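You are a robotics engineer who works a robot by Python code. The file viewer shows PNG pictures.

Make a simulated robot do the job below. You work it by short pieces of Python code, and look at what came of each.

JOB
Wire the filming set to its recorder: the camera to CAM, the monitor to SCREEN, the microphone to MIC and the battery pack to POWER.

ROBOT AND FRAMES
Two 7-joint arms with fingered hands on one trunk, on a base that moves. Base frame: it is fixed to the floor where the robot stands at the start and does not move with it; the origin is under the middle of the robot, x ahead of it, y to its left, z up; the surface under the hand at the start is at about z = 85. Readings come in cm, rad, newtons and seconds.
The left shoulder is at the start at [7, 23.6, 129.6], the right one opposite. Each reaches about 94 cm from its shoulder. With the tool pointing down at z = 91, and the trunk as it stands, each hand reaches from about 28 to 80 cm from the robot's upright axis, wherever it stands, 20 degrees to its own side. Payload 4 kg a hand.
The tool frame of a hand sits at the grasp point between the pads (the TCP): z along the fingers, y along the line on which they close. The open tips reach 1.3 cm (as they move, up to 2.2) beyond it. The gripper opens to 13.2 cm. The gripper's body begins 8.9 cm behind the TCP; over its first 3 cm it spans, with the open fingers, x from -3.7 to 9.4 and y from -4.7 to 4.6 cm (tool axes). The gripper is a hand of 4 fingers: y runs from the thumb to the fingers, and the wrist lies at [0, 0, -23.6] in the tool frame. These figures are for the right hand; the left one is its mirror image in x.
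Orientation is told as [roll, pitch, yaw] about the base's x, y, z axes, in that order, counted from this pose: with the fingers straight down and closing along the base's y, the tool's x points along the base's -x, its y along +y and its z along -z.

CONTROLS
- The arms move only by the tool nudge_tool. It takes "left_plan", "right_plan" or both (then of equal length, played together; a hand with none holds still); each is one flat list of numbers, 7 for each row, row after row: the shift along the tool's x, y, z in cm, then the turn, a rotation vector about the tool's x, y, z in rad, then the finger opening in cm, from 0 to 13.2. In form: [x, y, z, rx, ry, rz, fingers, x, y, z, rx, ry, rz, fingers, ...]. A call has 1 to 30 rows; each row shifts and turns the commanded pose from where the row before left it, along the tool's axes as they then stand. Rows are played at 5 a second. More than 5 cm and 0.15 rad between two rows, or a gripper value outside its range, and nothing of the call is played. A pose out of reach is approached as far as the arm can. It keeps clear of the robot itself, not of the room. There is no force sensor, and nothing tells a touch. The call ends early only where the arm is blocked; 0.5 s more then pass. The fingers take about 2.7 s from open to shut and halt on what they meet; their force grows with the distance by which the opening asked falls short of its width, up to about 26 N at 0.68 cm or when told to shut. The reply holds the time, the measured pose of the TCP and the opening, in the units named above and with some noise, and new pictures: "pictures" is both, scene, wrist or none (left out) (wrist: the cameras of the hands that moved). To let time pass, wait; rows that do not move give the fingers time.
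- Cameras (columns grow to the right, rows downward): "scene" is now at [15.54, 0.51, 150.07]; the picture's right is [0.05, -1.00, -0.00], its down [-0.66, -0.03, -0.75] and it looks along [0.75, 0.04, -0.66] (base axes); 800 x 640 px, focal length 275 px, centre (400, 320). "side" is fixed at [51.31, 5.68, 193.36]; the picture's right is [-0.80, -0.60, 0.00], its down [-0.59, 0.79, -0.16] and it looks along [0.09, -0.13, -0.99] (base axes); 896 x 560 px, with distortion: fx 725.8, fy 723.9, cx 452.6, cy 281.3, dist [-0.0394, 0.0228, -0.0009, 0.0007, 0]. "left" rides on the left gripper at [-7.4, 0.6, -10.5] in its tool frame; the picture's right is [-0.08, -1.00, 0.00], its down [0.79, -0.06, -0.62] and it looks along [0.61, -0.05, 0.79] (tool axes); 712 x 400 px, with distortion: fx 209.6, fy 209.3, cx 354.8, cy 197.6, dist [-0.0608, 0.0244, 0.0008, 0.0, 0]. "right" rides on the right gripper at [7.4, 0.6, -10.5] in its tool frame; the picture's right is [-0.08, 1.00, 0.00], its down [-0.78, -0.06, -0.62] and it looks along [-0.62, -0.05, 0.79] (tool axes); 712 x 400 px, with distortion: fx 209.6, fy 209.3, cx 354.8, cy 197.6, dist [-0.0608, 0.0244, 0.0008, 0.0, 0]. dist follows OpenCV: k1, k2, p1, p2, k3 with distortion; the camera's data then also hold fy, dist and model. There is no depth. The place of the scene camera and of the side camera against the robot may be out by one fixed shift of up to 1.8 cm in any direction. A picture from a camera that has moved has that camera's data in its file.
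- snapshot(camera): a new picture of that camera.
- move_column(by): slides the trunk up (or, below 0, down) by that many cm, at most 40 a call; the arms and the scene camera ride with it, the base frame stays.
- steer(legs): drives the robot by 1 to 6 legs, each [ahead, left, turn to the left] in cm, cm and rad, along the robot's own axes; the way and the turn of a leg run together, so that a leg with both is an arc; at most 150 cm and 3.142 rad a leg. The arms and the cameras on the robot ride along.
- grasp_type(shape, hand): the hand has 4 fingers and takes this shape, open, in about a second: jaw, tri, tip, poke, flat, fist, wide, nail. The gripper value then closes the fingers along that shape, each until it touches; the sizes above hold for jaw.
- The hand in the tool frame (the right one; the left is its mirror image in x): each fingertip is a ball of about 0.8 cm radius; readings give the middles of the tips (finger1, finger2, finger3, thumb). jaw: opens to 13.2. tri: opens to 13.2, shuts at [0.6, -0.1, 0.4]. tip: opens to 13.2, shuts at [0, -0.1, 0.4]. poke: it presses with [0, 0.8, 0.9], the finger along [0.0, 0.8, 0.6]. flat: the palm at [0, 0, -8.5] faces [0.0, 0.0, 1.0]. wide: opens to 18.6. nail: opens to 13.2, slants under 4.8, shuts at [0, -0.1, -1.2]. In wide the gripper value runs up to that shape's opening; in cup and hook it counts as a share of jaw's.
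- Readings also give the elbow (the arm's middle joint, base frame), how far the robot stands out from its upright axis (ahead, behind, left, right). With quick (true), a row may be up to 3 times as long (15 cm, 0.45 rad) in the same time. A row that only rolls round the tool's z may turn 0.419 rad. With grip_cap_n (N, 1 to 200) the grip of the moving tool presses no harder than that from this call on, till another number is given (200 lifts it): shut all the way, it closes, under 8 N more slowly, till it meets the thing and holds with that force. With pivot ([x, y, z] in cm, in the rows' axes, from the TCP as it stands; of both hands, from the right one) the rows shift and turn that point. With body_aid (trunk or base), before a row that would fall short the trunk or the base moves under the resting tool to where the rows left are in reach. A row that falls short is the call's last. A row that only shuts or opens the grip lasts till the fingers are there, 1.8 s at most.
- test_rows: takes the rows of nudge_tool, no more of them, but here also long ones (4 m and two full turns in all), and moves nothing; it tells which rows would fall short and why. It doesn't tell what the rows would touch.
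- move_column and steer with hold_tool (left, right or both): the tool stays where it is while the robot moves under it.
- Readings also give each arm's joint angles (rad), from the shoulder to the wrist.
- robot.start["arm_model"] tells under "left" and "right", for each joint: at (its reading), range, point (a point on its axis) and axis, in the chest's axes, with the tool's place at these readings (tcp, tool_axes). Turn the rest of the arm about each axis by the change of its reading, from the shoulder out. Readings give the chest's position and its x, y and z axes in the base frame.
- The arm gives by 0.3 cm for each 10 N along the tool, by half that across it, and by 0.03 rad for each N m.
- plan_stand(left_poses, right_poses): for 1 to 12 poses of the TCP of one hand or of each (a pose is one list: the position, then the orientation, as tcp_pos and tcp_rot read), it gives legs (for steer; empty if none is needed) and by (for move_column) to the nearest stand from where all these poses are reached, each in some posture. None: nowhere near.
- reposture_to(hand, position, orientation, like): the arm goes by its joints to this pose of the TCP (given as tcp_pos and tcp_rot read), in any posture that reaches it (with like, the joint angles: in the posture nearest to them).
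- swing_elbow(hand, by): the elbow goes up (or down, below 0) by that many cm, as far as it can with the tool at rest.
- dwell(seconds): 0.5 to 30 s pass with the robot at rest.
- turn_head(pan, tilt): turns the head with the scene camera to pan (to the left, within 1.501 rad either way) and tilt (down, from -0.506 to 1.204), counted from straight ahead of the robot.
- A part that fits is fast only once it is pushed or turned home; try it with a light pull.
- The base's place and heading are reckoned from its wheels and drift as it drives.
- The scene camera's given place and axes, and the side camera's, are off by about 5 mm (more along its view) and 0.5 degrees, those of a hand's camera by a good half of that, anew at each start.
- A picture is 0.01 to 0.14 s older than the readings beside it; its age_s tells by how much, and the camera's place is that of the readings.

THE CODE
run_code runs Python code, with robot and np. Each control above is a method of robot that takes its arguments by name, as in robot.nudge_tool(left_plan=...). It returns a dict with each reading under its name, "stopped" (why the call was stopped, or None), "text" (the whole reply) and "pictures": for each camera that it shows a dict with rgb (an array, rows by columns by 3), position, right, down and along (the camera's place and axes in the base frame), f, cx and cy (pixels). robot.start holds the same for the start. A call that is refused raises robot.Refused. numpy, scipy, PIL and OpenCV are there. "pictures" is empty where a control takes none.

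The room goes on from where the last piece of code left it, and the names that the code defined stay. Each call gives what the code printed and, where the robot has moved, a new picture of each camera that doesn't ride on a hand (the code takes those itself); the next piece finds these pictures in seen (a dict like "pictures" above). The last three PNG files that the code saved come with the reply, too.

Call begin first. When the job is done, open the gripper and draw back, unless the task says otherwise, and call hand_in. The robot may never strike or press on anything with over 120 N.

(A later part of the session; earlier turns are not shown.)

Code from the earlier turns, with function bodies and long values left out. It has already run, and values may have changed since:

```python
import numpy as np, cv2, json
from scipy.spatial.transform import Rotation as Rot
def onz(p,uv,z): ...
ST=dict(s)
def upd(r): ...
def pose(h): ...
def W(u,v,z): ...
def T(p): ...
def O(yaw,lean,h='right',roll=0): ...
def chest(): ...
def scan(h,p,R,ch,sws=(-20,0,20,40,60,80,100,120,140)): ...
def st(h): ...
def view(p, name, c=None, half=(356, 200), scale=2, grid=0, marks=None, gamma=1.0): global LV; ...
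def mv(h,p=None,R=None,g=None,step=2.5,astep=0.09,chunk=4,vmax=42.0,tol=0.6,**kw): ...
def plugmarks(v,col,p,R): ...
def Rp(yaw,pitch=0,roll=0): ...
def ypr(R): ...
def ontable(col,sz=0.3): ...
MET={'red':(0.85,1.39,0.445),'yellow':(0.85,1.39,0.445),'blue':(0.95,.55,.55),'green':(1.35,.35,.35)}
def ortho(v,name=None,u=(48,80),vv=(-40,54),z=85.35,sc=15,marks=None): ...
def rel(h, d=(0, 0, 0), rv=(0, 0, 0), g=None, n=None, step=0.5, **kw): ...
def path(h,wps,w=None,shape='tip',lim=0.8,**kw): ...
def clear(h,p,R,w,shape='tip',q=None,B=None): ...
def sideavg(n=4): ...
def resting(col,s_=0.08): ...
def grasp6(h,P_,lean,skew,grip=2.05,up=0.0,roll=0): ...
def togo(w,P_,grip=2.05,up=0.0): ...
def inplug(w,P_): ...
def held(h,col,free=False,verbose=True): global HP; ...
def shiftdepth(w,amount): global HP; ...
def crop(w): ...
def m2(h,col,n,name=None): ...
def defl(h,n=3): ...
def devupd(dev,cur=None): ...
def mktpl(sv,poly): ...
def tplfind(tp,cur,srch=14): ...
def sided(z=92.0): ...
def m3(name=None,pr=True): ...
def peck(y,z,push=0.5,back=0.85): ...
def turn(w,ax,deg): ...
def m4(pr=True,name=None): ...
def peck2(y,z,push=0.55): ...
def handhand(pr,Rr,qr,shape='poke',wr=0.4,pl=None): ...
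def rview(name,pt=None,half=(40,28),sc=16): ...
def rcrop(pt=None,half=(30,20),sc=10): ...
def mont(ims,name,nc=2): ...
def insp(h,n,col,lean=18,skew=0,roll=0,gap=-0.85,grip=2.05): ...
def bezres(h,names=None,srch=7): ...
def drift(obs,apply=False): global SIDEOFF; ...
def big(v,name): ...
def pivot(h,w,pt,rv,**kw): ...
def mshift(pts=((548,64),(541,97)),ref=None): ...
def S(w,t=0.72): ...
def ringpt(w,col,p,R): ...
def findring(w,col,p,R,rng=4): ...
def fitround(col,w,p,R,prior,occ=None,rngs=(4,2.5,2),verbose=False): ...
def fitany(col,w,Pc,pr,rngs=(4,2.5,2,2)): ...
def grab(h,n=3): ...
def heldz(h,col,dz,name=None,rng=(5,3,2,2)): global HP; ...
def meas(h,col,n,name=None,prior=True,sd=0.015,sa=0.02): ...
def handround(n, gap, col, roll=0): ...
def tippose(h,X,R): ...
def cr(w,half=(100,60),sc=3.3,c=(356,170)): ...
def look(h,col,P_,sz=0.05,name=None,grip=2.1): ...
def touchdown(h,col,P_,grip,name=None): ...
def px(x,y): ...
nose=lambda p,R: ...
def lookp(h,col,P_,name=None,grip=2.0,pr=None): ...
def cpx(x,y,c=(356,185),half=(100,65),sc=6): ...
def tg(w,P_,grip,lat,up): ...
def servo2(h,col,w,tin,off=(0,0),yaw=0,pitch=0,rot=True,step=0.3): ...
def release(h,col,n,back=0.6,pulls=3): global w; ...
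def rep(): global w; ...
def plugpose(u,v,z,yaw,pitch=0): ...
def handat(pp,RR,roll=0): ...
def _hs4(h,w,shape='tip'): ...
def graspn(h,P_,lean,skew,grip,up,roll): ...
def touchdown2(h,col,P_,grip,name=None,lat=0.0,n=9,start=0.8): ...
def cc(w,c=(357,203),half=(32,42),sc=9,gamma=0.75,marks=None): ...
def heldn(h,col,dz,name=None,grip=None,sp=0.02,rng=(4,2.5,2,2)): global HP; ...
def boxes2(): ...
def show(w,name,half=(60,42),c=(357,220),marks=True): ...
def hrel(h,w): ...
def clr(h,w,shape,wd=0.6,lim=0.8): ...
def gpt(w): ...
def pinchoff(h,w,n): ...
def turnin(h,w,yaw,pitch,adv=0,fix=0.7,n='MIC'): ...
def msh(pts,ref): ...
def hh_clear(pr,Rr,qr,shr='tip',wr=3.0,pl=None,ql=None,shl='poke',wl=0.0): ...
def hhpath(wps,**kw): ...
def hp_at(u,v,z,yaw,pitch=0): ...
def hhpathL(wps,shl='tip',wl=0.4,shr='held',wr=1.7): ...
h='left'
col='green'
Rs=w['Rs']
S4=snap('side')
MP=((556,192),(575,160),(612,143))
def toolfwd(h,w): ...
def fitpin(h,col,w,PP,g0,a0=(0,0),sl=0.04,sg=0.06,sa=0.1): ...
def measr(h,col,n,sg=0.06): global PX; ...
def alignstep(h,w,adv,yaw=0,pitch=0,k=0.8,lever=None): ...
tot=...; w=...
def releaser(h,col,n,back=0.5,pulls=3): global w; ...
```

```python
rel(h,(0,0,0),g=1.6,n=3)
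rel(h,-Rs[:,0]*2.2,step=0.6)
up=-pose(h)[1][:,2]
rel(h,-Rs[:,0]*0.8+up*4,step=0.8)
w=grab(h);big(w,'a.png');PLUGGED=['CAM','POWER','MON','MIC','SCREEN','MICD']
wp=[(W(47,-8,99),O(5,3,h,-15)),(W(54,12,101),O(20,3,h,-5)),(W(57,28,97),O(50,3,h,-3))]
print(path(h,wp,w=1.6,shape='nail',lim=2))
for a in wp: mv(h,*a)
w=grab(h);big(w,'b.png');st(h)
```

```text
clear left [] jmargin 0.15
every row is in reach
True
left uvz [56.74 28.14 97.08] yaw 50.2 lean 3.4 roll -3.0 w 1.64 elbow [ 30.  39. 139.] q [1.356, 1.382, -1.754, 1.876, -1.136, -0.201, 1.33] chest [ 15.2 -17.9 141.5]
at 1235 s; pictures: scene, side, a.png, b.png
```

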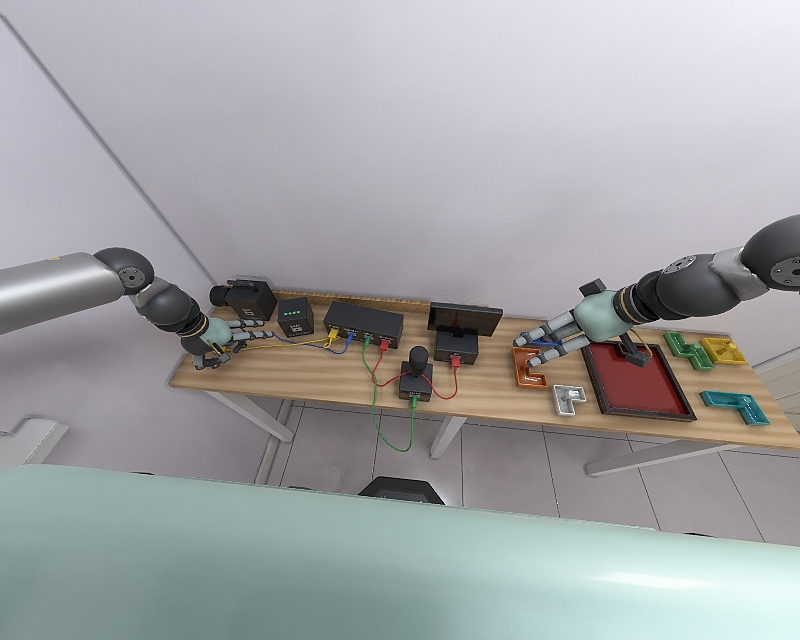

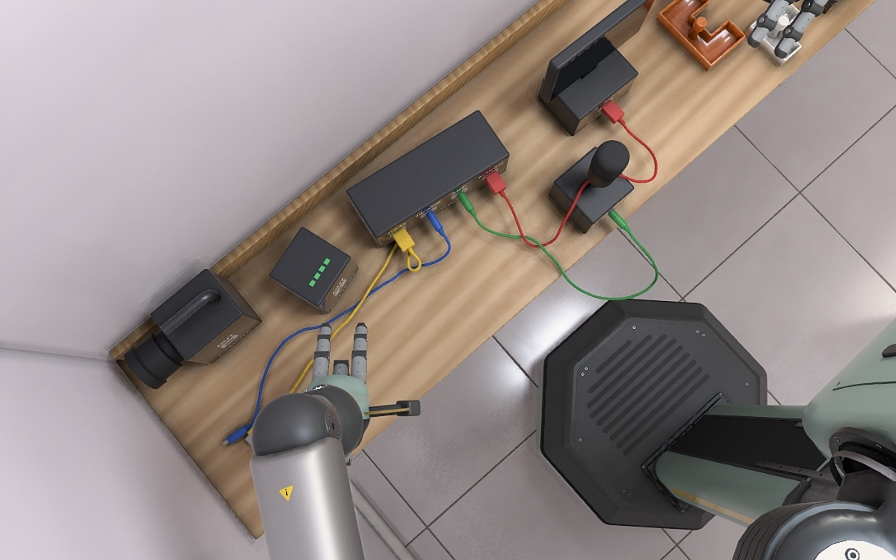

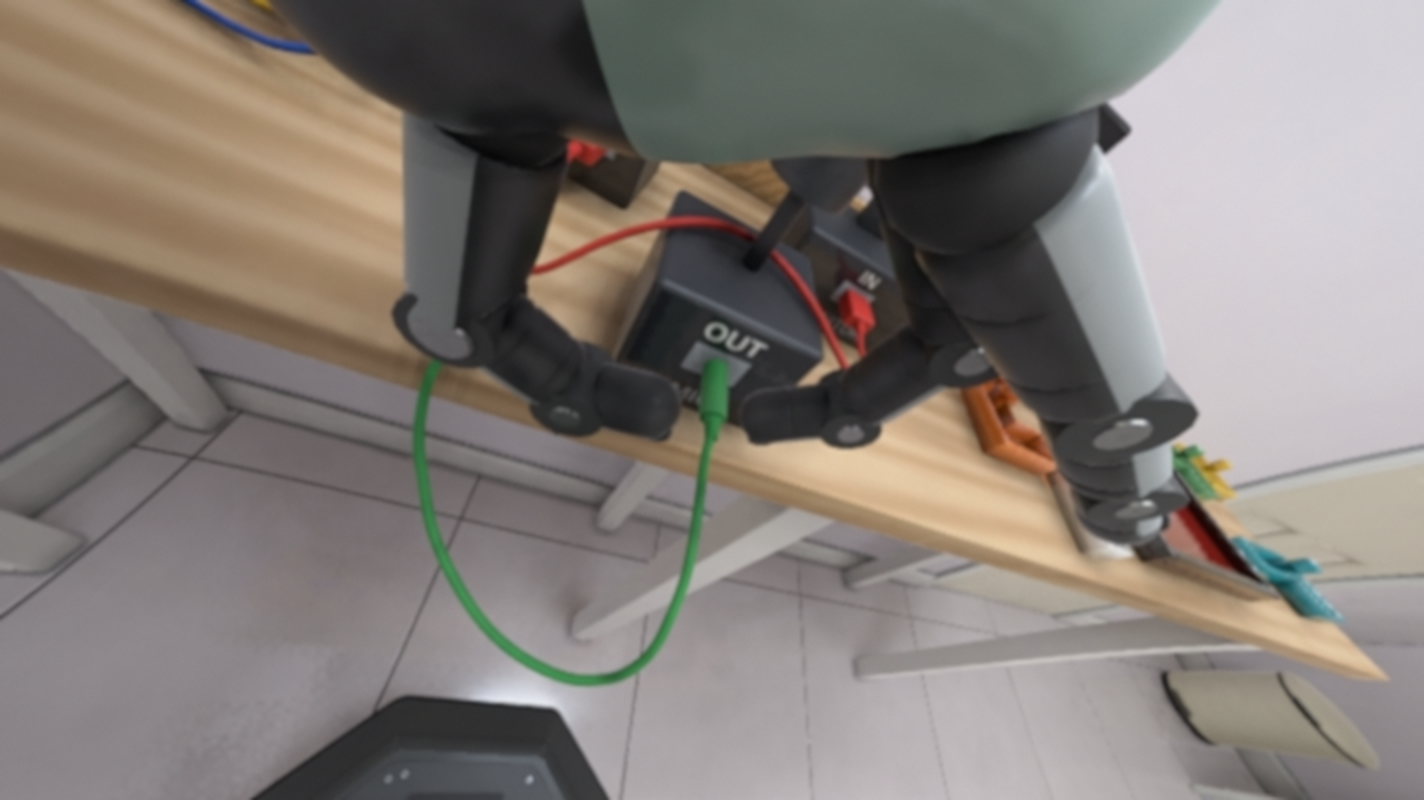

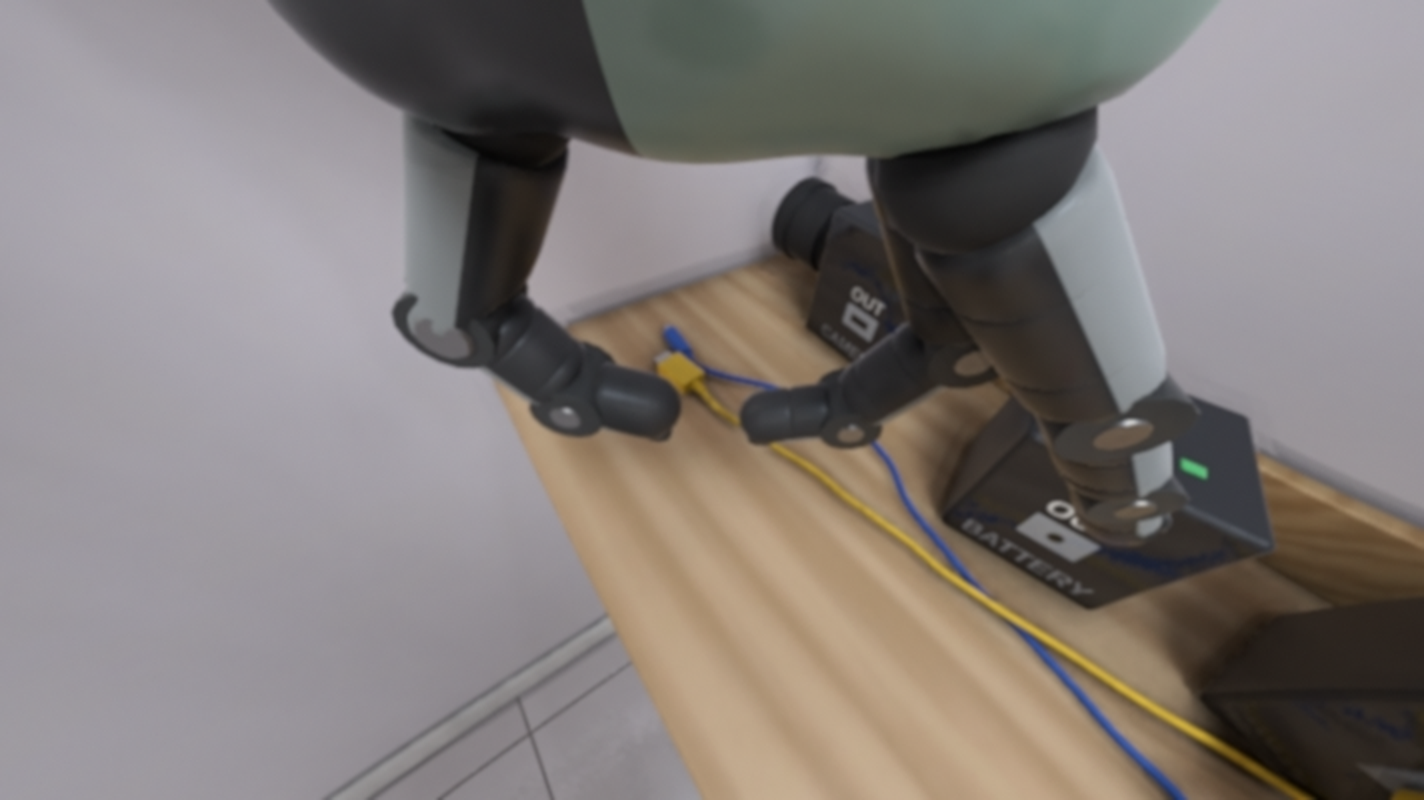

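```python
upd(robot.grasp_type(shape='tip',hand=h));rel(h,(0,0,0),g=0.35,n=1,grip_cap_n=5);rel(h,(0,0,0),n=2)
Rk=O(8,0,h)
wp=[(W(62,32,96),O(15,0,h)),(W(67,35,90.5),Rk)]
print(path(h,wp+[(W(67,35,86.6),Rk)],w=0.4,lim=2));hhpathL(wp,shr='tip',wr=2.7)
for a in wp: mv(h,*a,step=2)
w=grab(h);big(w,'a.png');st(h)
ortho(w,'b.png',(56,78),(20,50),z=85.25,sc=36,marks=[(w['tips'][i],0.8,(255,0,0)) for i in range(4)])
```

```text
clear left [(('f2tip', 'table'), (0.4, 3.0)), (('thtip', 'table'), (0.4, 3.0)), (('f3', 'bat'), (1.13, 1.62)), (('f2', 'table'), (1.49, 3.0)), (('th', 'table'), (1.52, 3.0)), (('f1', 'table'), (1.93, 3.0)), (('f3', 'table'), (1.93, 3.0))] jmargin 0.28
every row is in reach
True
hand-hand, elbow v [(33.1, 'upper', 'upper', 37), (33.1, 'upper', 'upper', 33)]
left uvz [67.14 34.95 90.62] yaw 8.2 lean -0.1 roll 0.1 w 0.3 elbow [ 42.  34. 136.] q [1.349, 1.002, -1.902, 1.122, -1.047, 0.106, 0.305] chest [ 15.3 -17.9 141.4]
at 1246 s; pictures: scene, side, a.png, b.png
```

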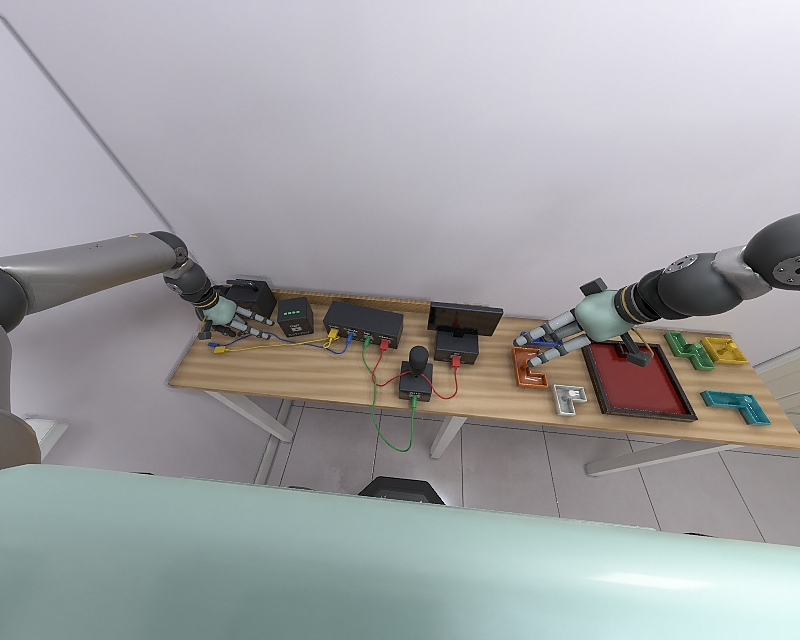

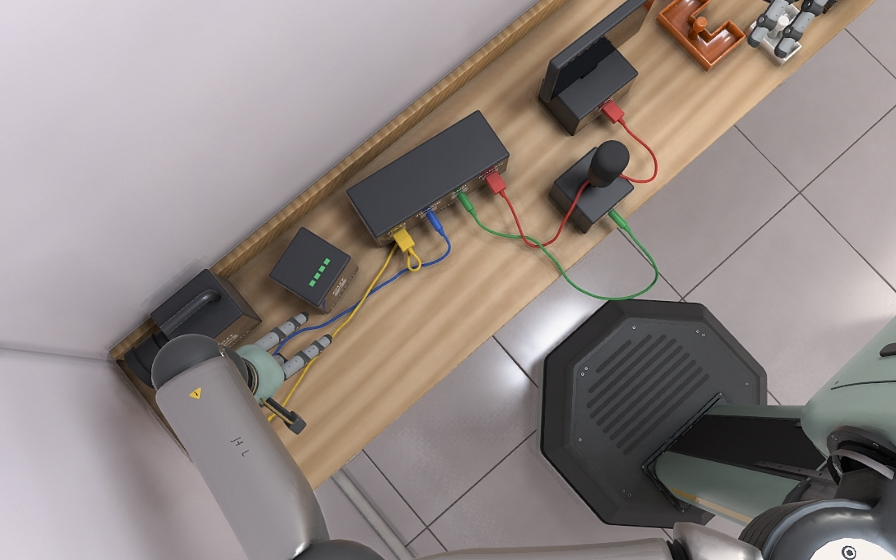

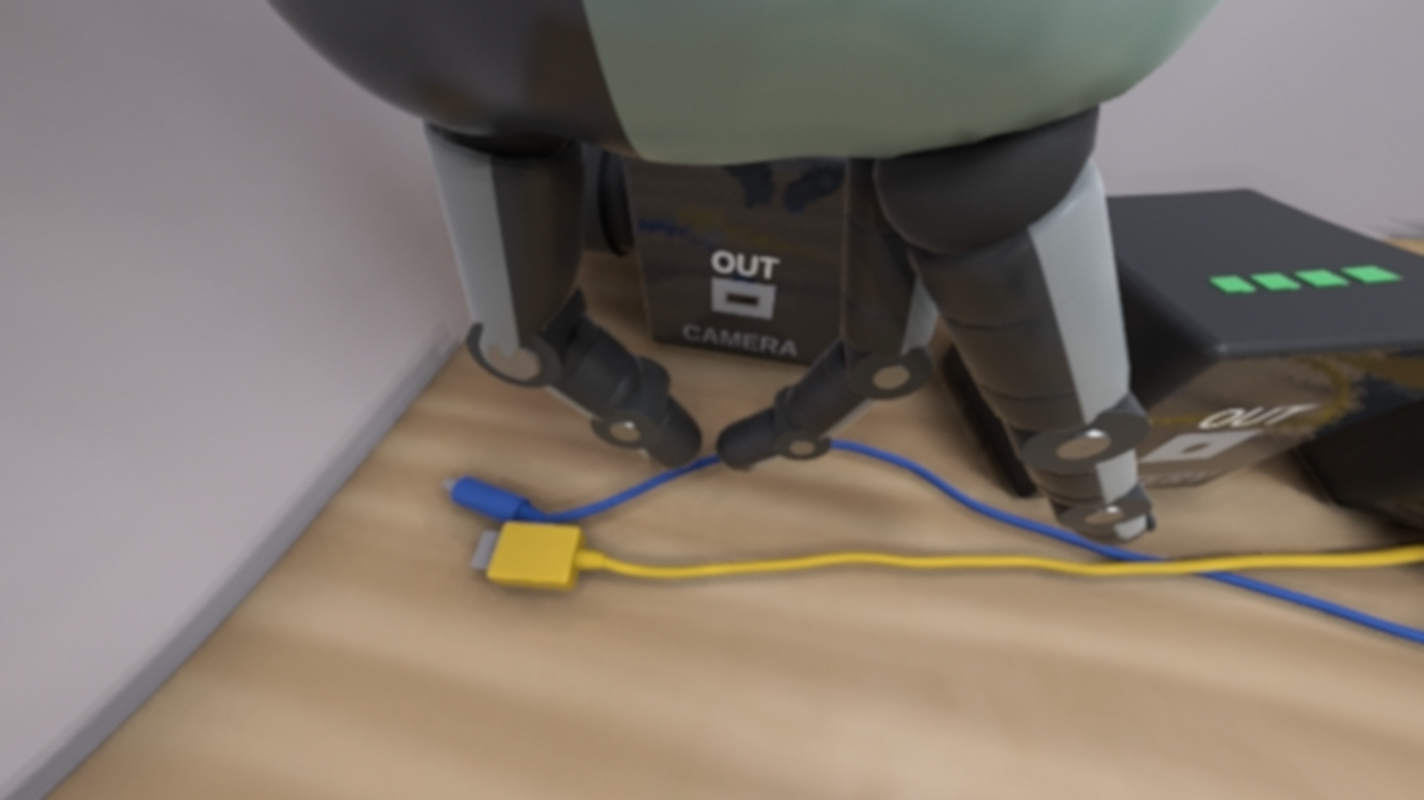

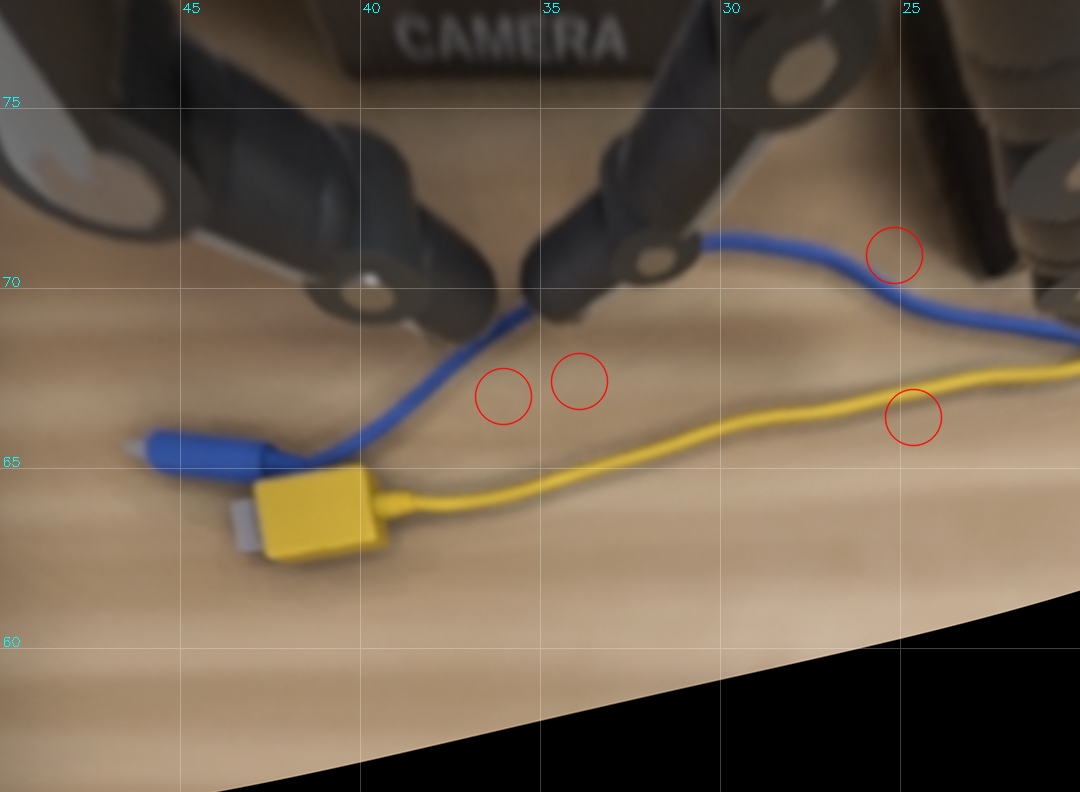

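```python
mv(h,W(64.5,35,88),O(16,0,h),step=1.0);w=grab(h,2)
m=(w['tips'][1]+w['tips'][3])/2;print(T(m).round(2))
d=W(64.55,35,86.35)-m;rel(h,d,step=0.5);w=grab(h,2);print(w['tips'][[1,3],2].round(2),T(w['p']).round(2))
rel(h,(0,0,-0.12));w=grab(h,2);print(w['tips'][[1,3],2].round(2),T(w['p']).round(2));big(w,'a.png')
rel(h,W(-2,-2,0),step=0.45);w=grab(h,2);print(w['tips'][[1,3],2].round(2),T(w['p']).round(2));big(w,'b.png')
```

```text
[64.51 35.09 87.27]
[86.42 86.53] [64.48 34.98 86.93]
[86.34 86.58] [64.44 35.03 86.86]
[86.29 86.52] [62.66 33.   86.8 ]
at 1253 s; pictures: scene, side, a.png, b.png
```

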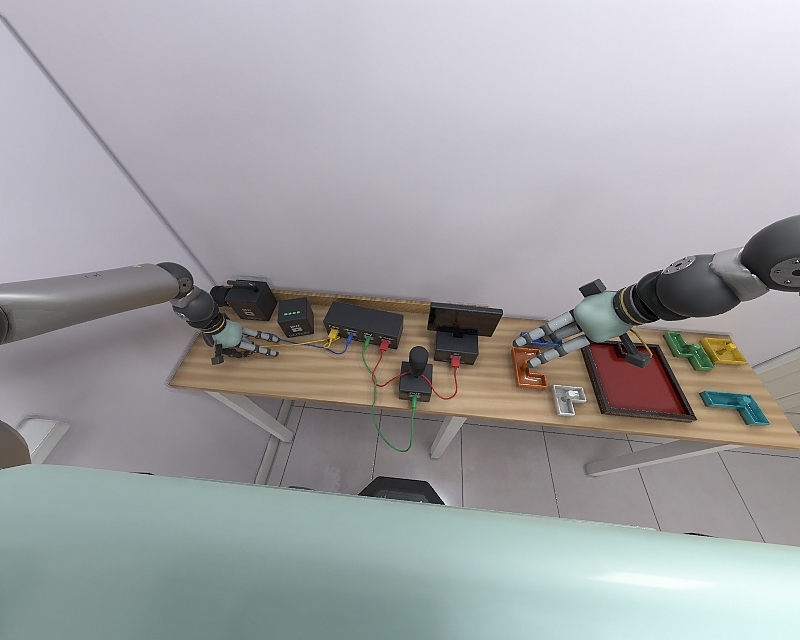

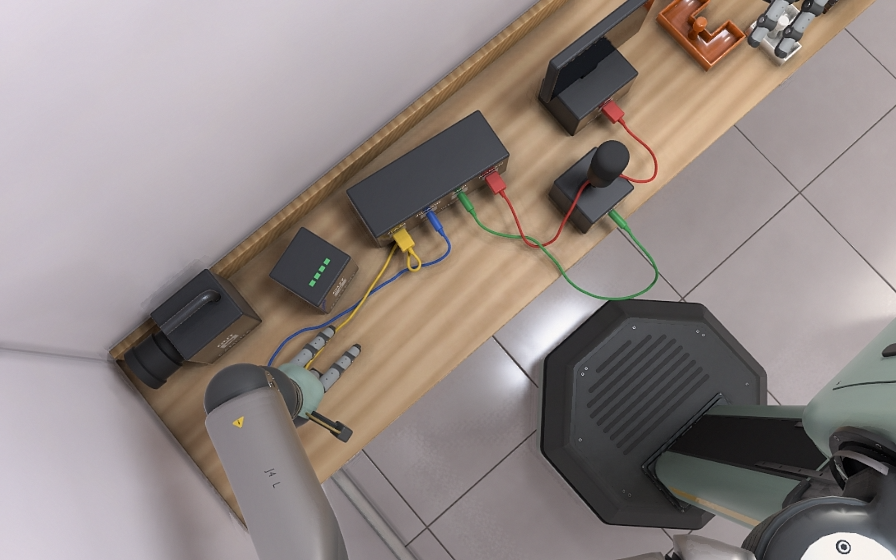

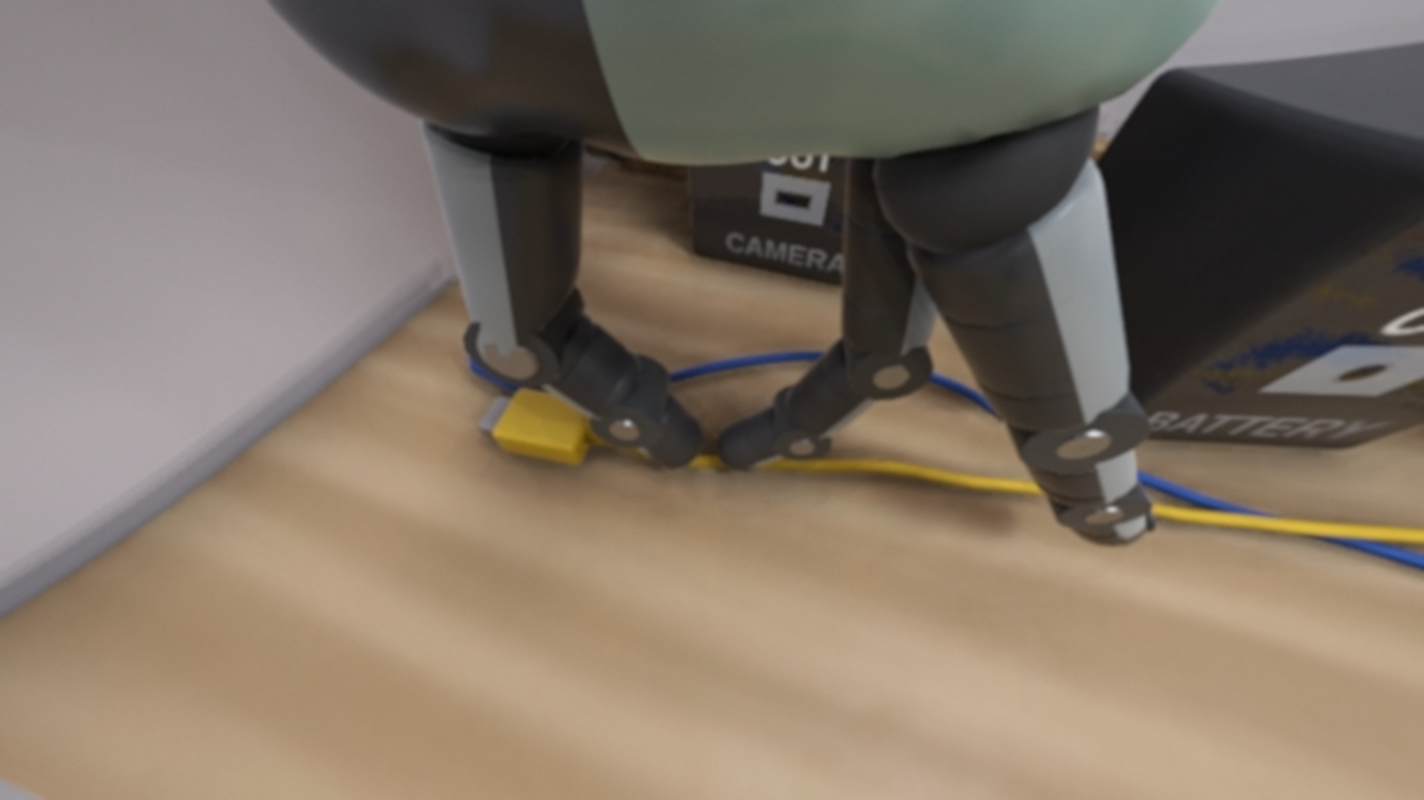

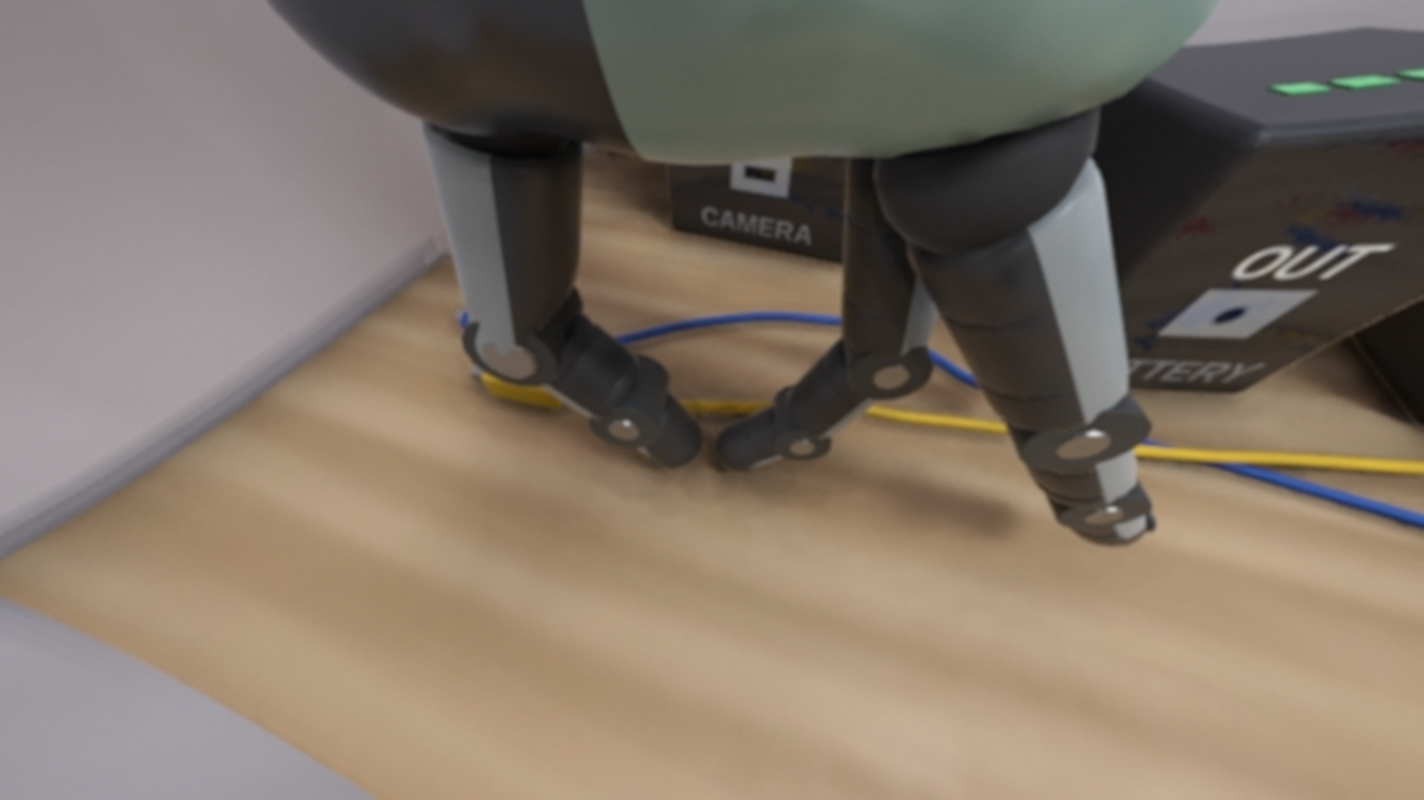

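```python
rel(h,(0,0,1.5),step=0.7);mv(h,W(66.5,35.3,88),O(14,0,h),step=1.2);w=grab(h,2)
def tipto(h,u,v,z,step=0.45):
    global w
    m=(w['tips'][1]+w['tips'][3])/2;d=W(u,v,0)-[m[0],m[1],0];d[2]=z-w['tips'][1][2];rel(h,d,step=step);w=grab(h,2);print('tips',T((w['tips'][1]+w['tips'][3])/2).round(2),w['tips'][[1,3],2].round(2))
tipto(h,66.4,35.3,86.12,0.6);big(w,'a.png')
tipto(h,63.5,35.0,86.1)
tipto(h,61.0,33.0,86.1);big(w,'b.png')
```

```text
tips [66.28 35.2  86.3 ] [86.19 86.42]
tips [63.47 34.99 86.26] [86.15 86.38]
tips [60.99 33.18 86.4 ] [86.3 86.5]
at 1262 s; pictures: scene, side, a.png, b.png
```

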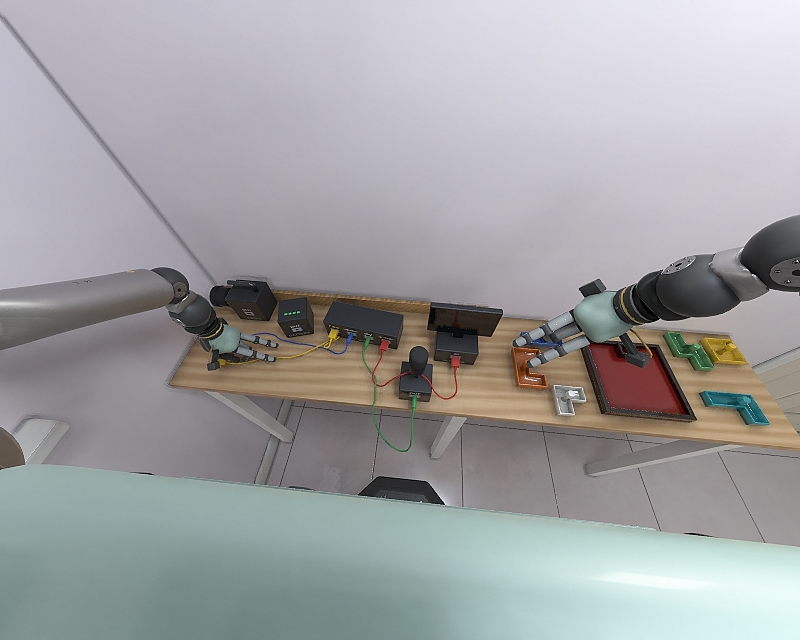

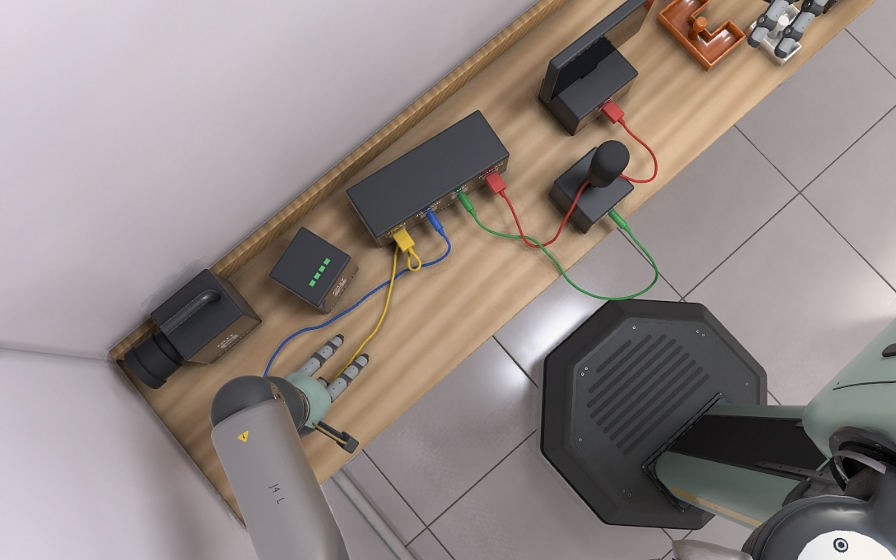

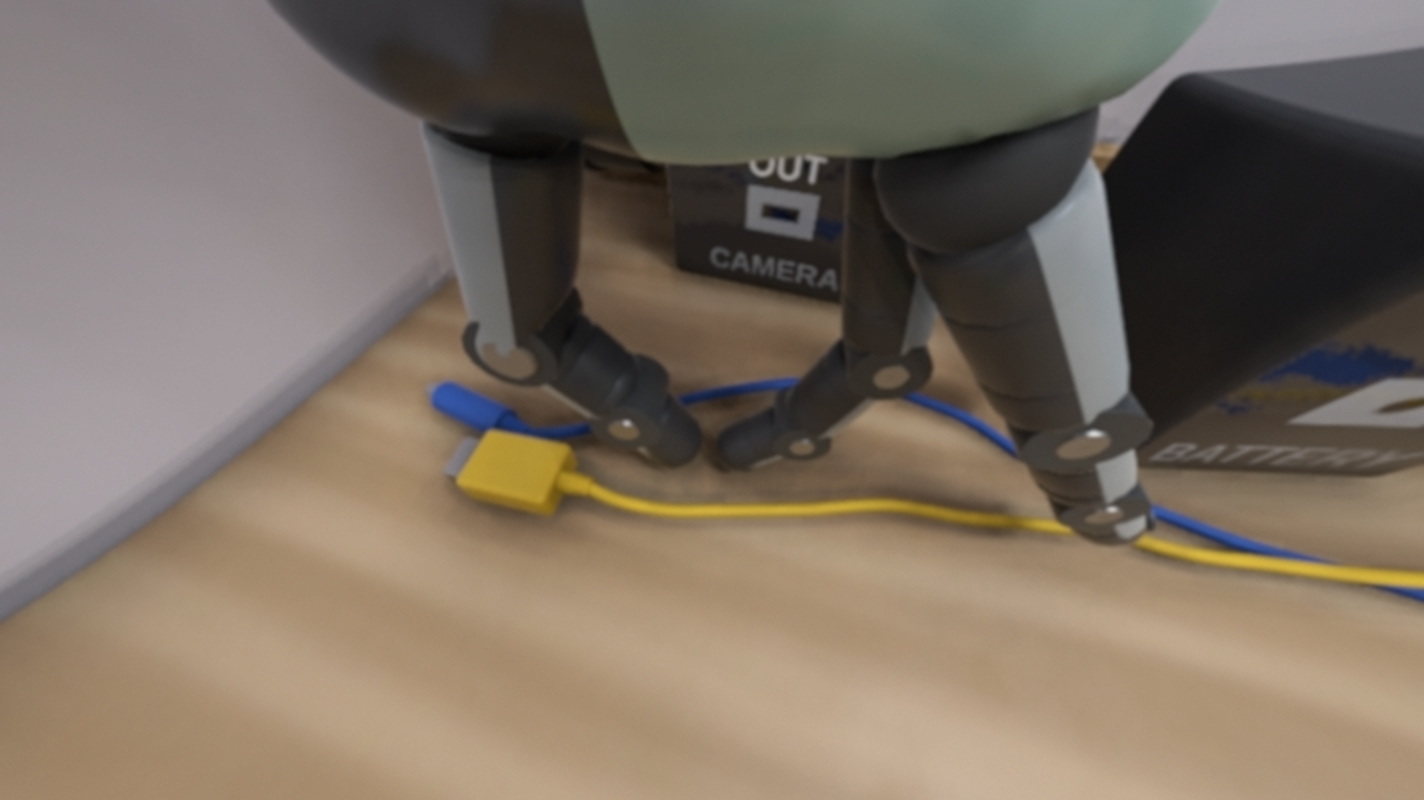

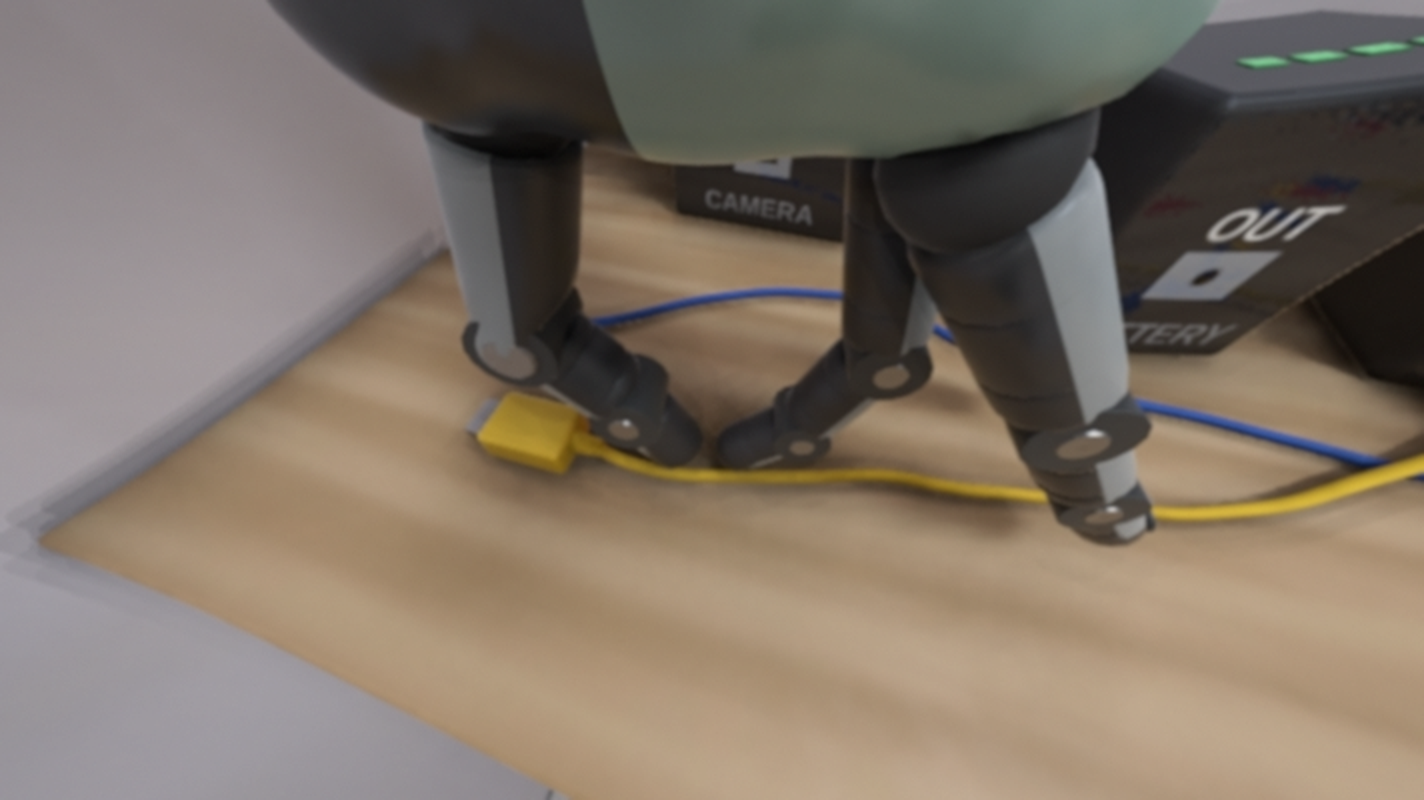

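```python
h='left';col='yellow'
rel(h,(0,0,1.5));rel(h,(0,0,4),step=1)
st(h)
w=grab(h);big(w,'a.png')
s=sideavg(3);ortho(s,'b.png',(48,86),(0,54),85.35,22)
print(w['tips'].round(2))
```

```text
left uvz [61.11 32.97 92.2 ] yaw 14.5 lean -0.1 roll -0.1 w 0.5 elbow [ 36.  37. 137.] q [1.335, 1.196, -1.847, 1.464, -1.07, -0.033, 0.515] chest [ 15.2 -17.7 141.7]
[[64.85  8.89 93.12]
 [66.81 18.12 91.63]
 [69.39  8.93 93.39]
 [66.74 20.19 91.83]]
at 1265 s; pictures: scene, side, a.png, b.png
```

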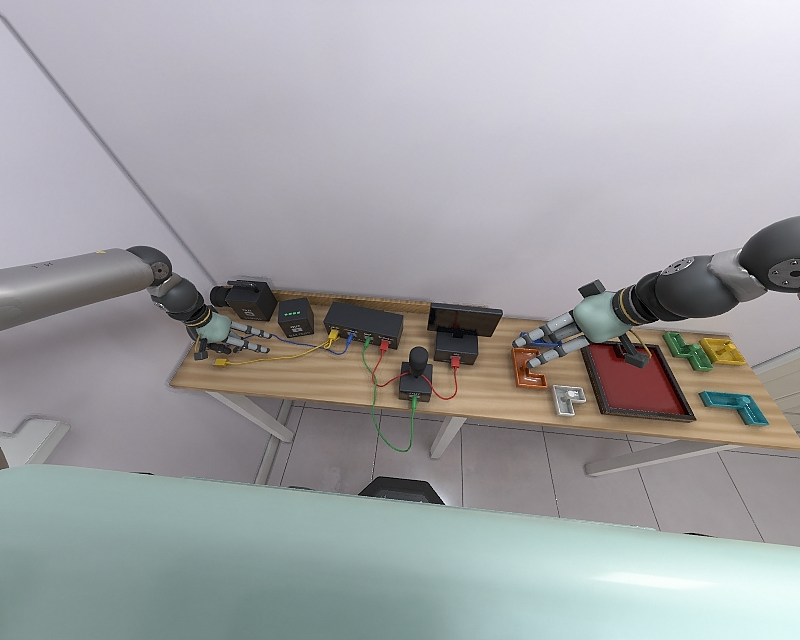

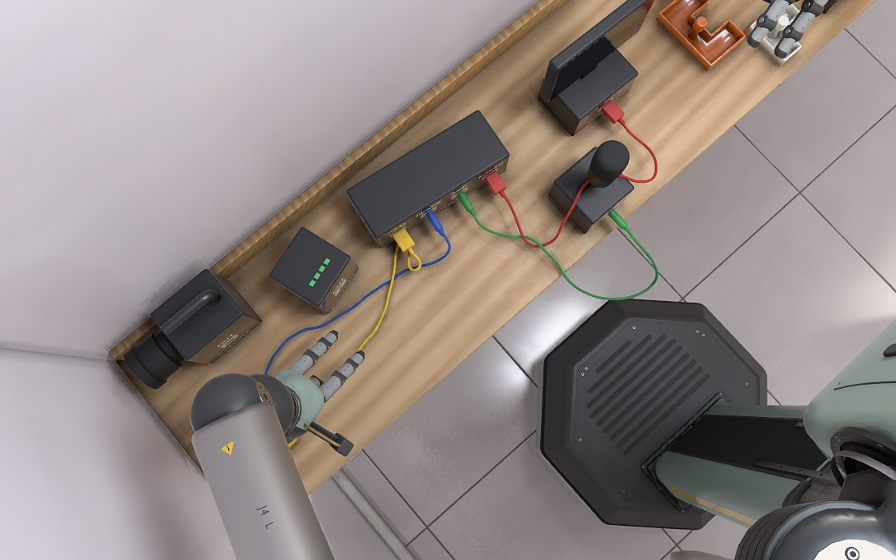

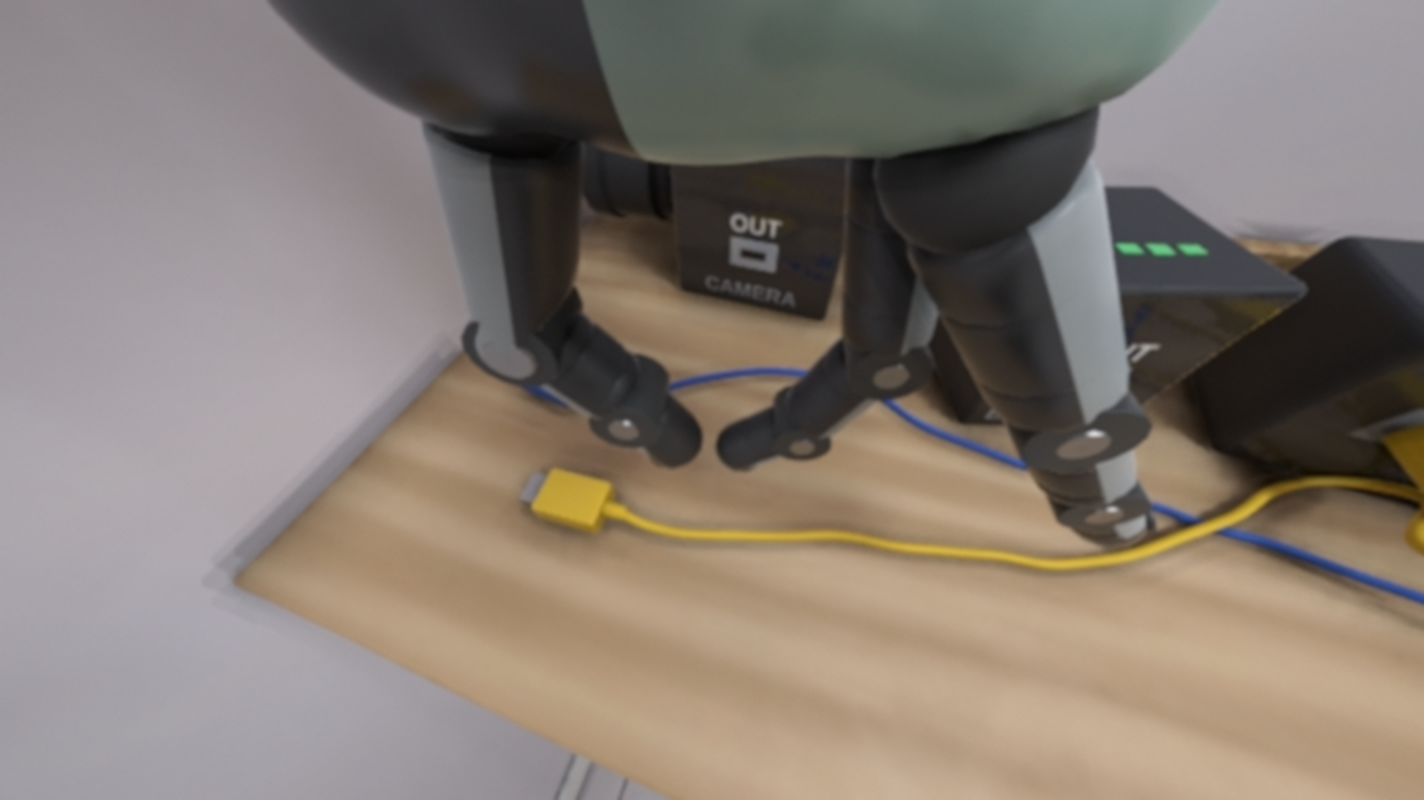

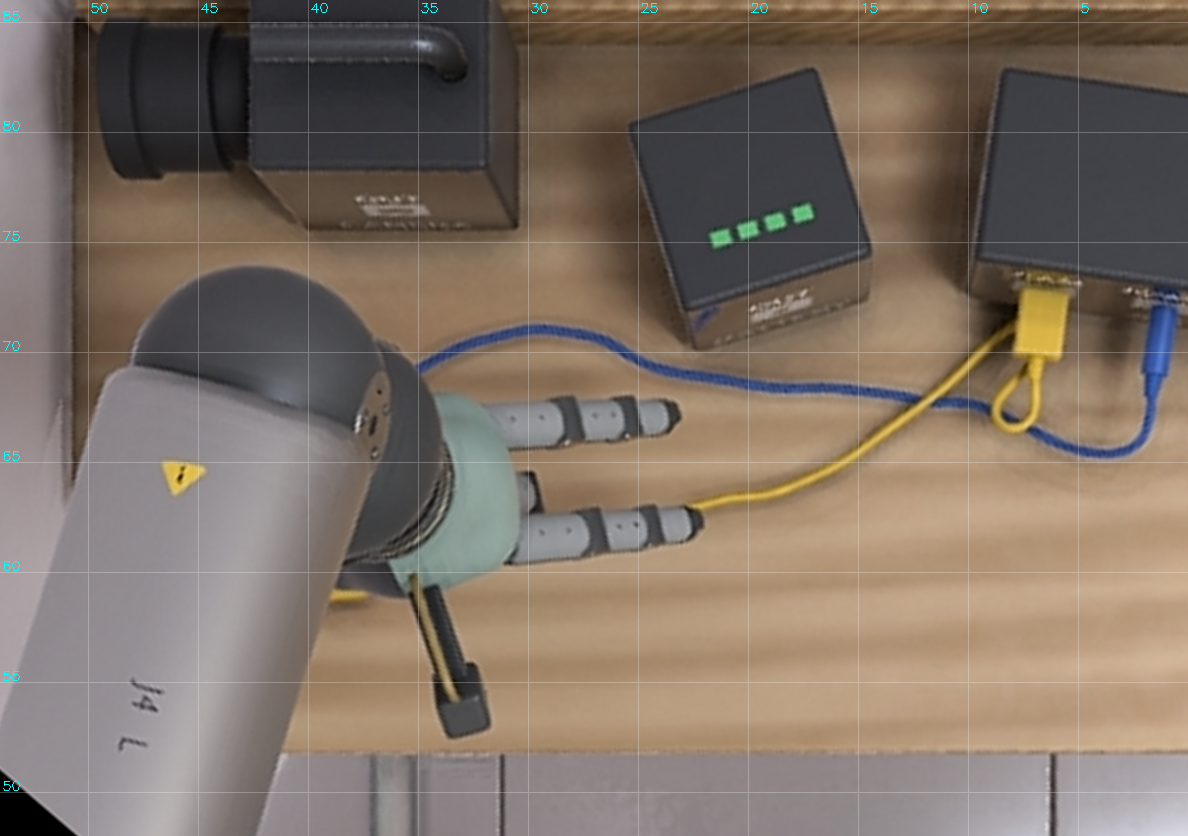

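```python
a=np.ravel(onz(w,(711-541/2,399-489/2),86.14));b=np.ravel(onz(w,(711-606/2,399-503/2),86.14));print(T(a),T(b))
yw=np.degrees(np.arctan2(*(T(a)-T(b))[[1,0]]));print(yw)
P=(np.r_[a[:2],85.57],Rp(yw))
P=fitany(col,w,P,ontable(col,0.05),(6,4,2.5,2));print(T(P[0]),ypr(P[1]))
view(w,'a.png',(420,150),(70,45),9,20,marks=plugmarks(w,col,*P))
for lean in (14,):
  for skew in (-15,-10,-5,0,5):
    p,R=grasp6(h,P,lean,skew,2.15,0.45)
    print(lean,skew,T(p).round(1),{k:round(float(v),2) for k,v in clear(h,p,R,2.7,'tip').items() if v<1.5});print(scan(h,p,R,chest()))
```

```text
[59.52  40.551 86.14 ] [59.9   37.541 86.14 ]
97.19084801870451
[59.771 40.779 85.455] [93.716  0.014 -0.072]
14 -15 [60.  38.5 86.3] {('f2tip', 'table'): 0.11, ('f2', 'table'): 1.46, ('thtip', 'table'): 0.1, ('th', 'table'): 1.46, ('f1', 'table'): 1.04}
0.15(  8,111) 0.27( 12,109) 0.49( 20,110) 0.16( 27,115) 0.17( 31,119) 0.26( 34,124) 0.40( 36,130) 0.58( 36,135) 0.01( 34,139)
14 -10 [60.  38.5 86.3] {('f2tip', 'table'): 0.11, ('f2', 'table'): 1.46, ('thtip', 'table'): 0.1, ('th', 'table'): 1.46, ('f1', 'table'): 1.04}
0.12(  8,112) 0.21( 12,110) 0.46( 20,111) 0.13( 27,115) 0.15( 31,119) 0.24( 34,124) 0.38( 36,130) 0.55( 35,135) 0.02( 33,139)
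14 -5 [60.  38.5 86.3] {('f2tip', 'table'): 0.11, ('f2', 'table'): 1.46, ('thtip', 'table'): 0.1, ('th', 'table'): 1.46, ('f1', 'table'): 1.04}
0.10(  9,112) 0.16( 12,110) 0.42( 21,111) 0.10( 27,115) 0.12( 31,119) 0.21( 34,124) 0.35( 35,130) 0.53( 35,135) 0.02( 33,139)
14 0 [60.  38.5 86.3] {('f2tip', 'table'): 0.11, ('f2', 'table'): 1.46, ('thtip', 'table'): 0.1, ('th', 'table'): 1.46, ('f1', 'table'): 1.04}
0.08(  9,112) 0.12( 13,111)     ----      0.08( 27,115) 0.10( 31,120) 0.19( 34,124) 0.33( 35,130) 0.51( 35,134) 0.03( 33,139)
14 5 [60.  38.5 86.3] {('f2tip', 'table'): 0.11, ('f2', 'table'): 1.46, ('thtip', 'table'): 0.1, ('th', 'table'): 1.46, ('f1', 'table'): 1.04}
0.05(  9,113)     ----          ----      0.05( 27,116) 0.08( 31,120) 0.17( 33,125) 0.31( 35,130) 0.49( 34,134) 0.04( 32,138)
at 1265 s; pictures: a.png
```

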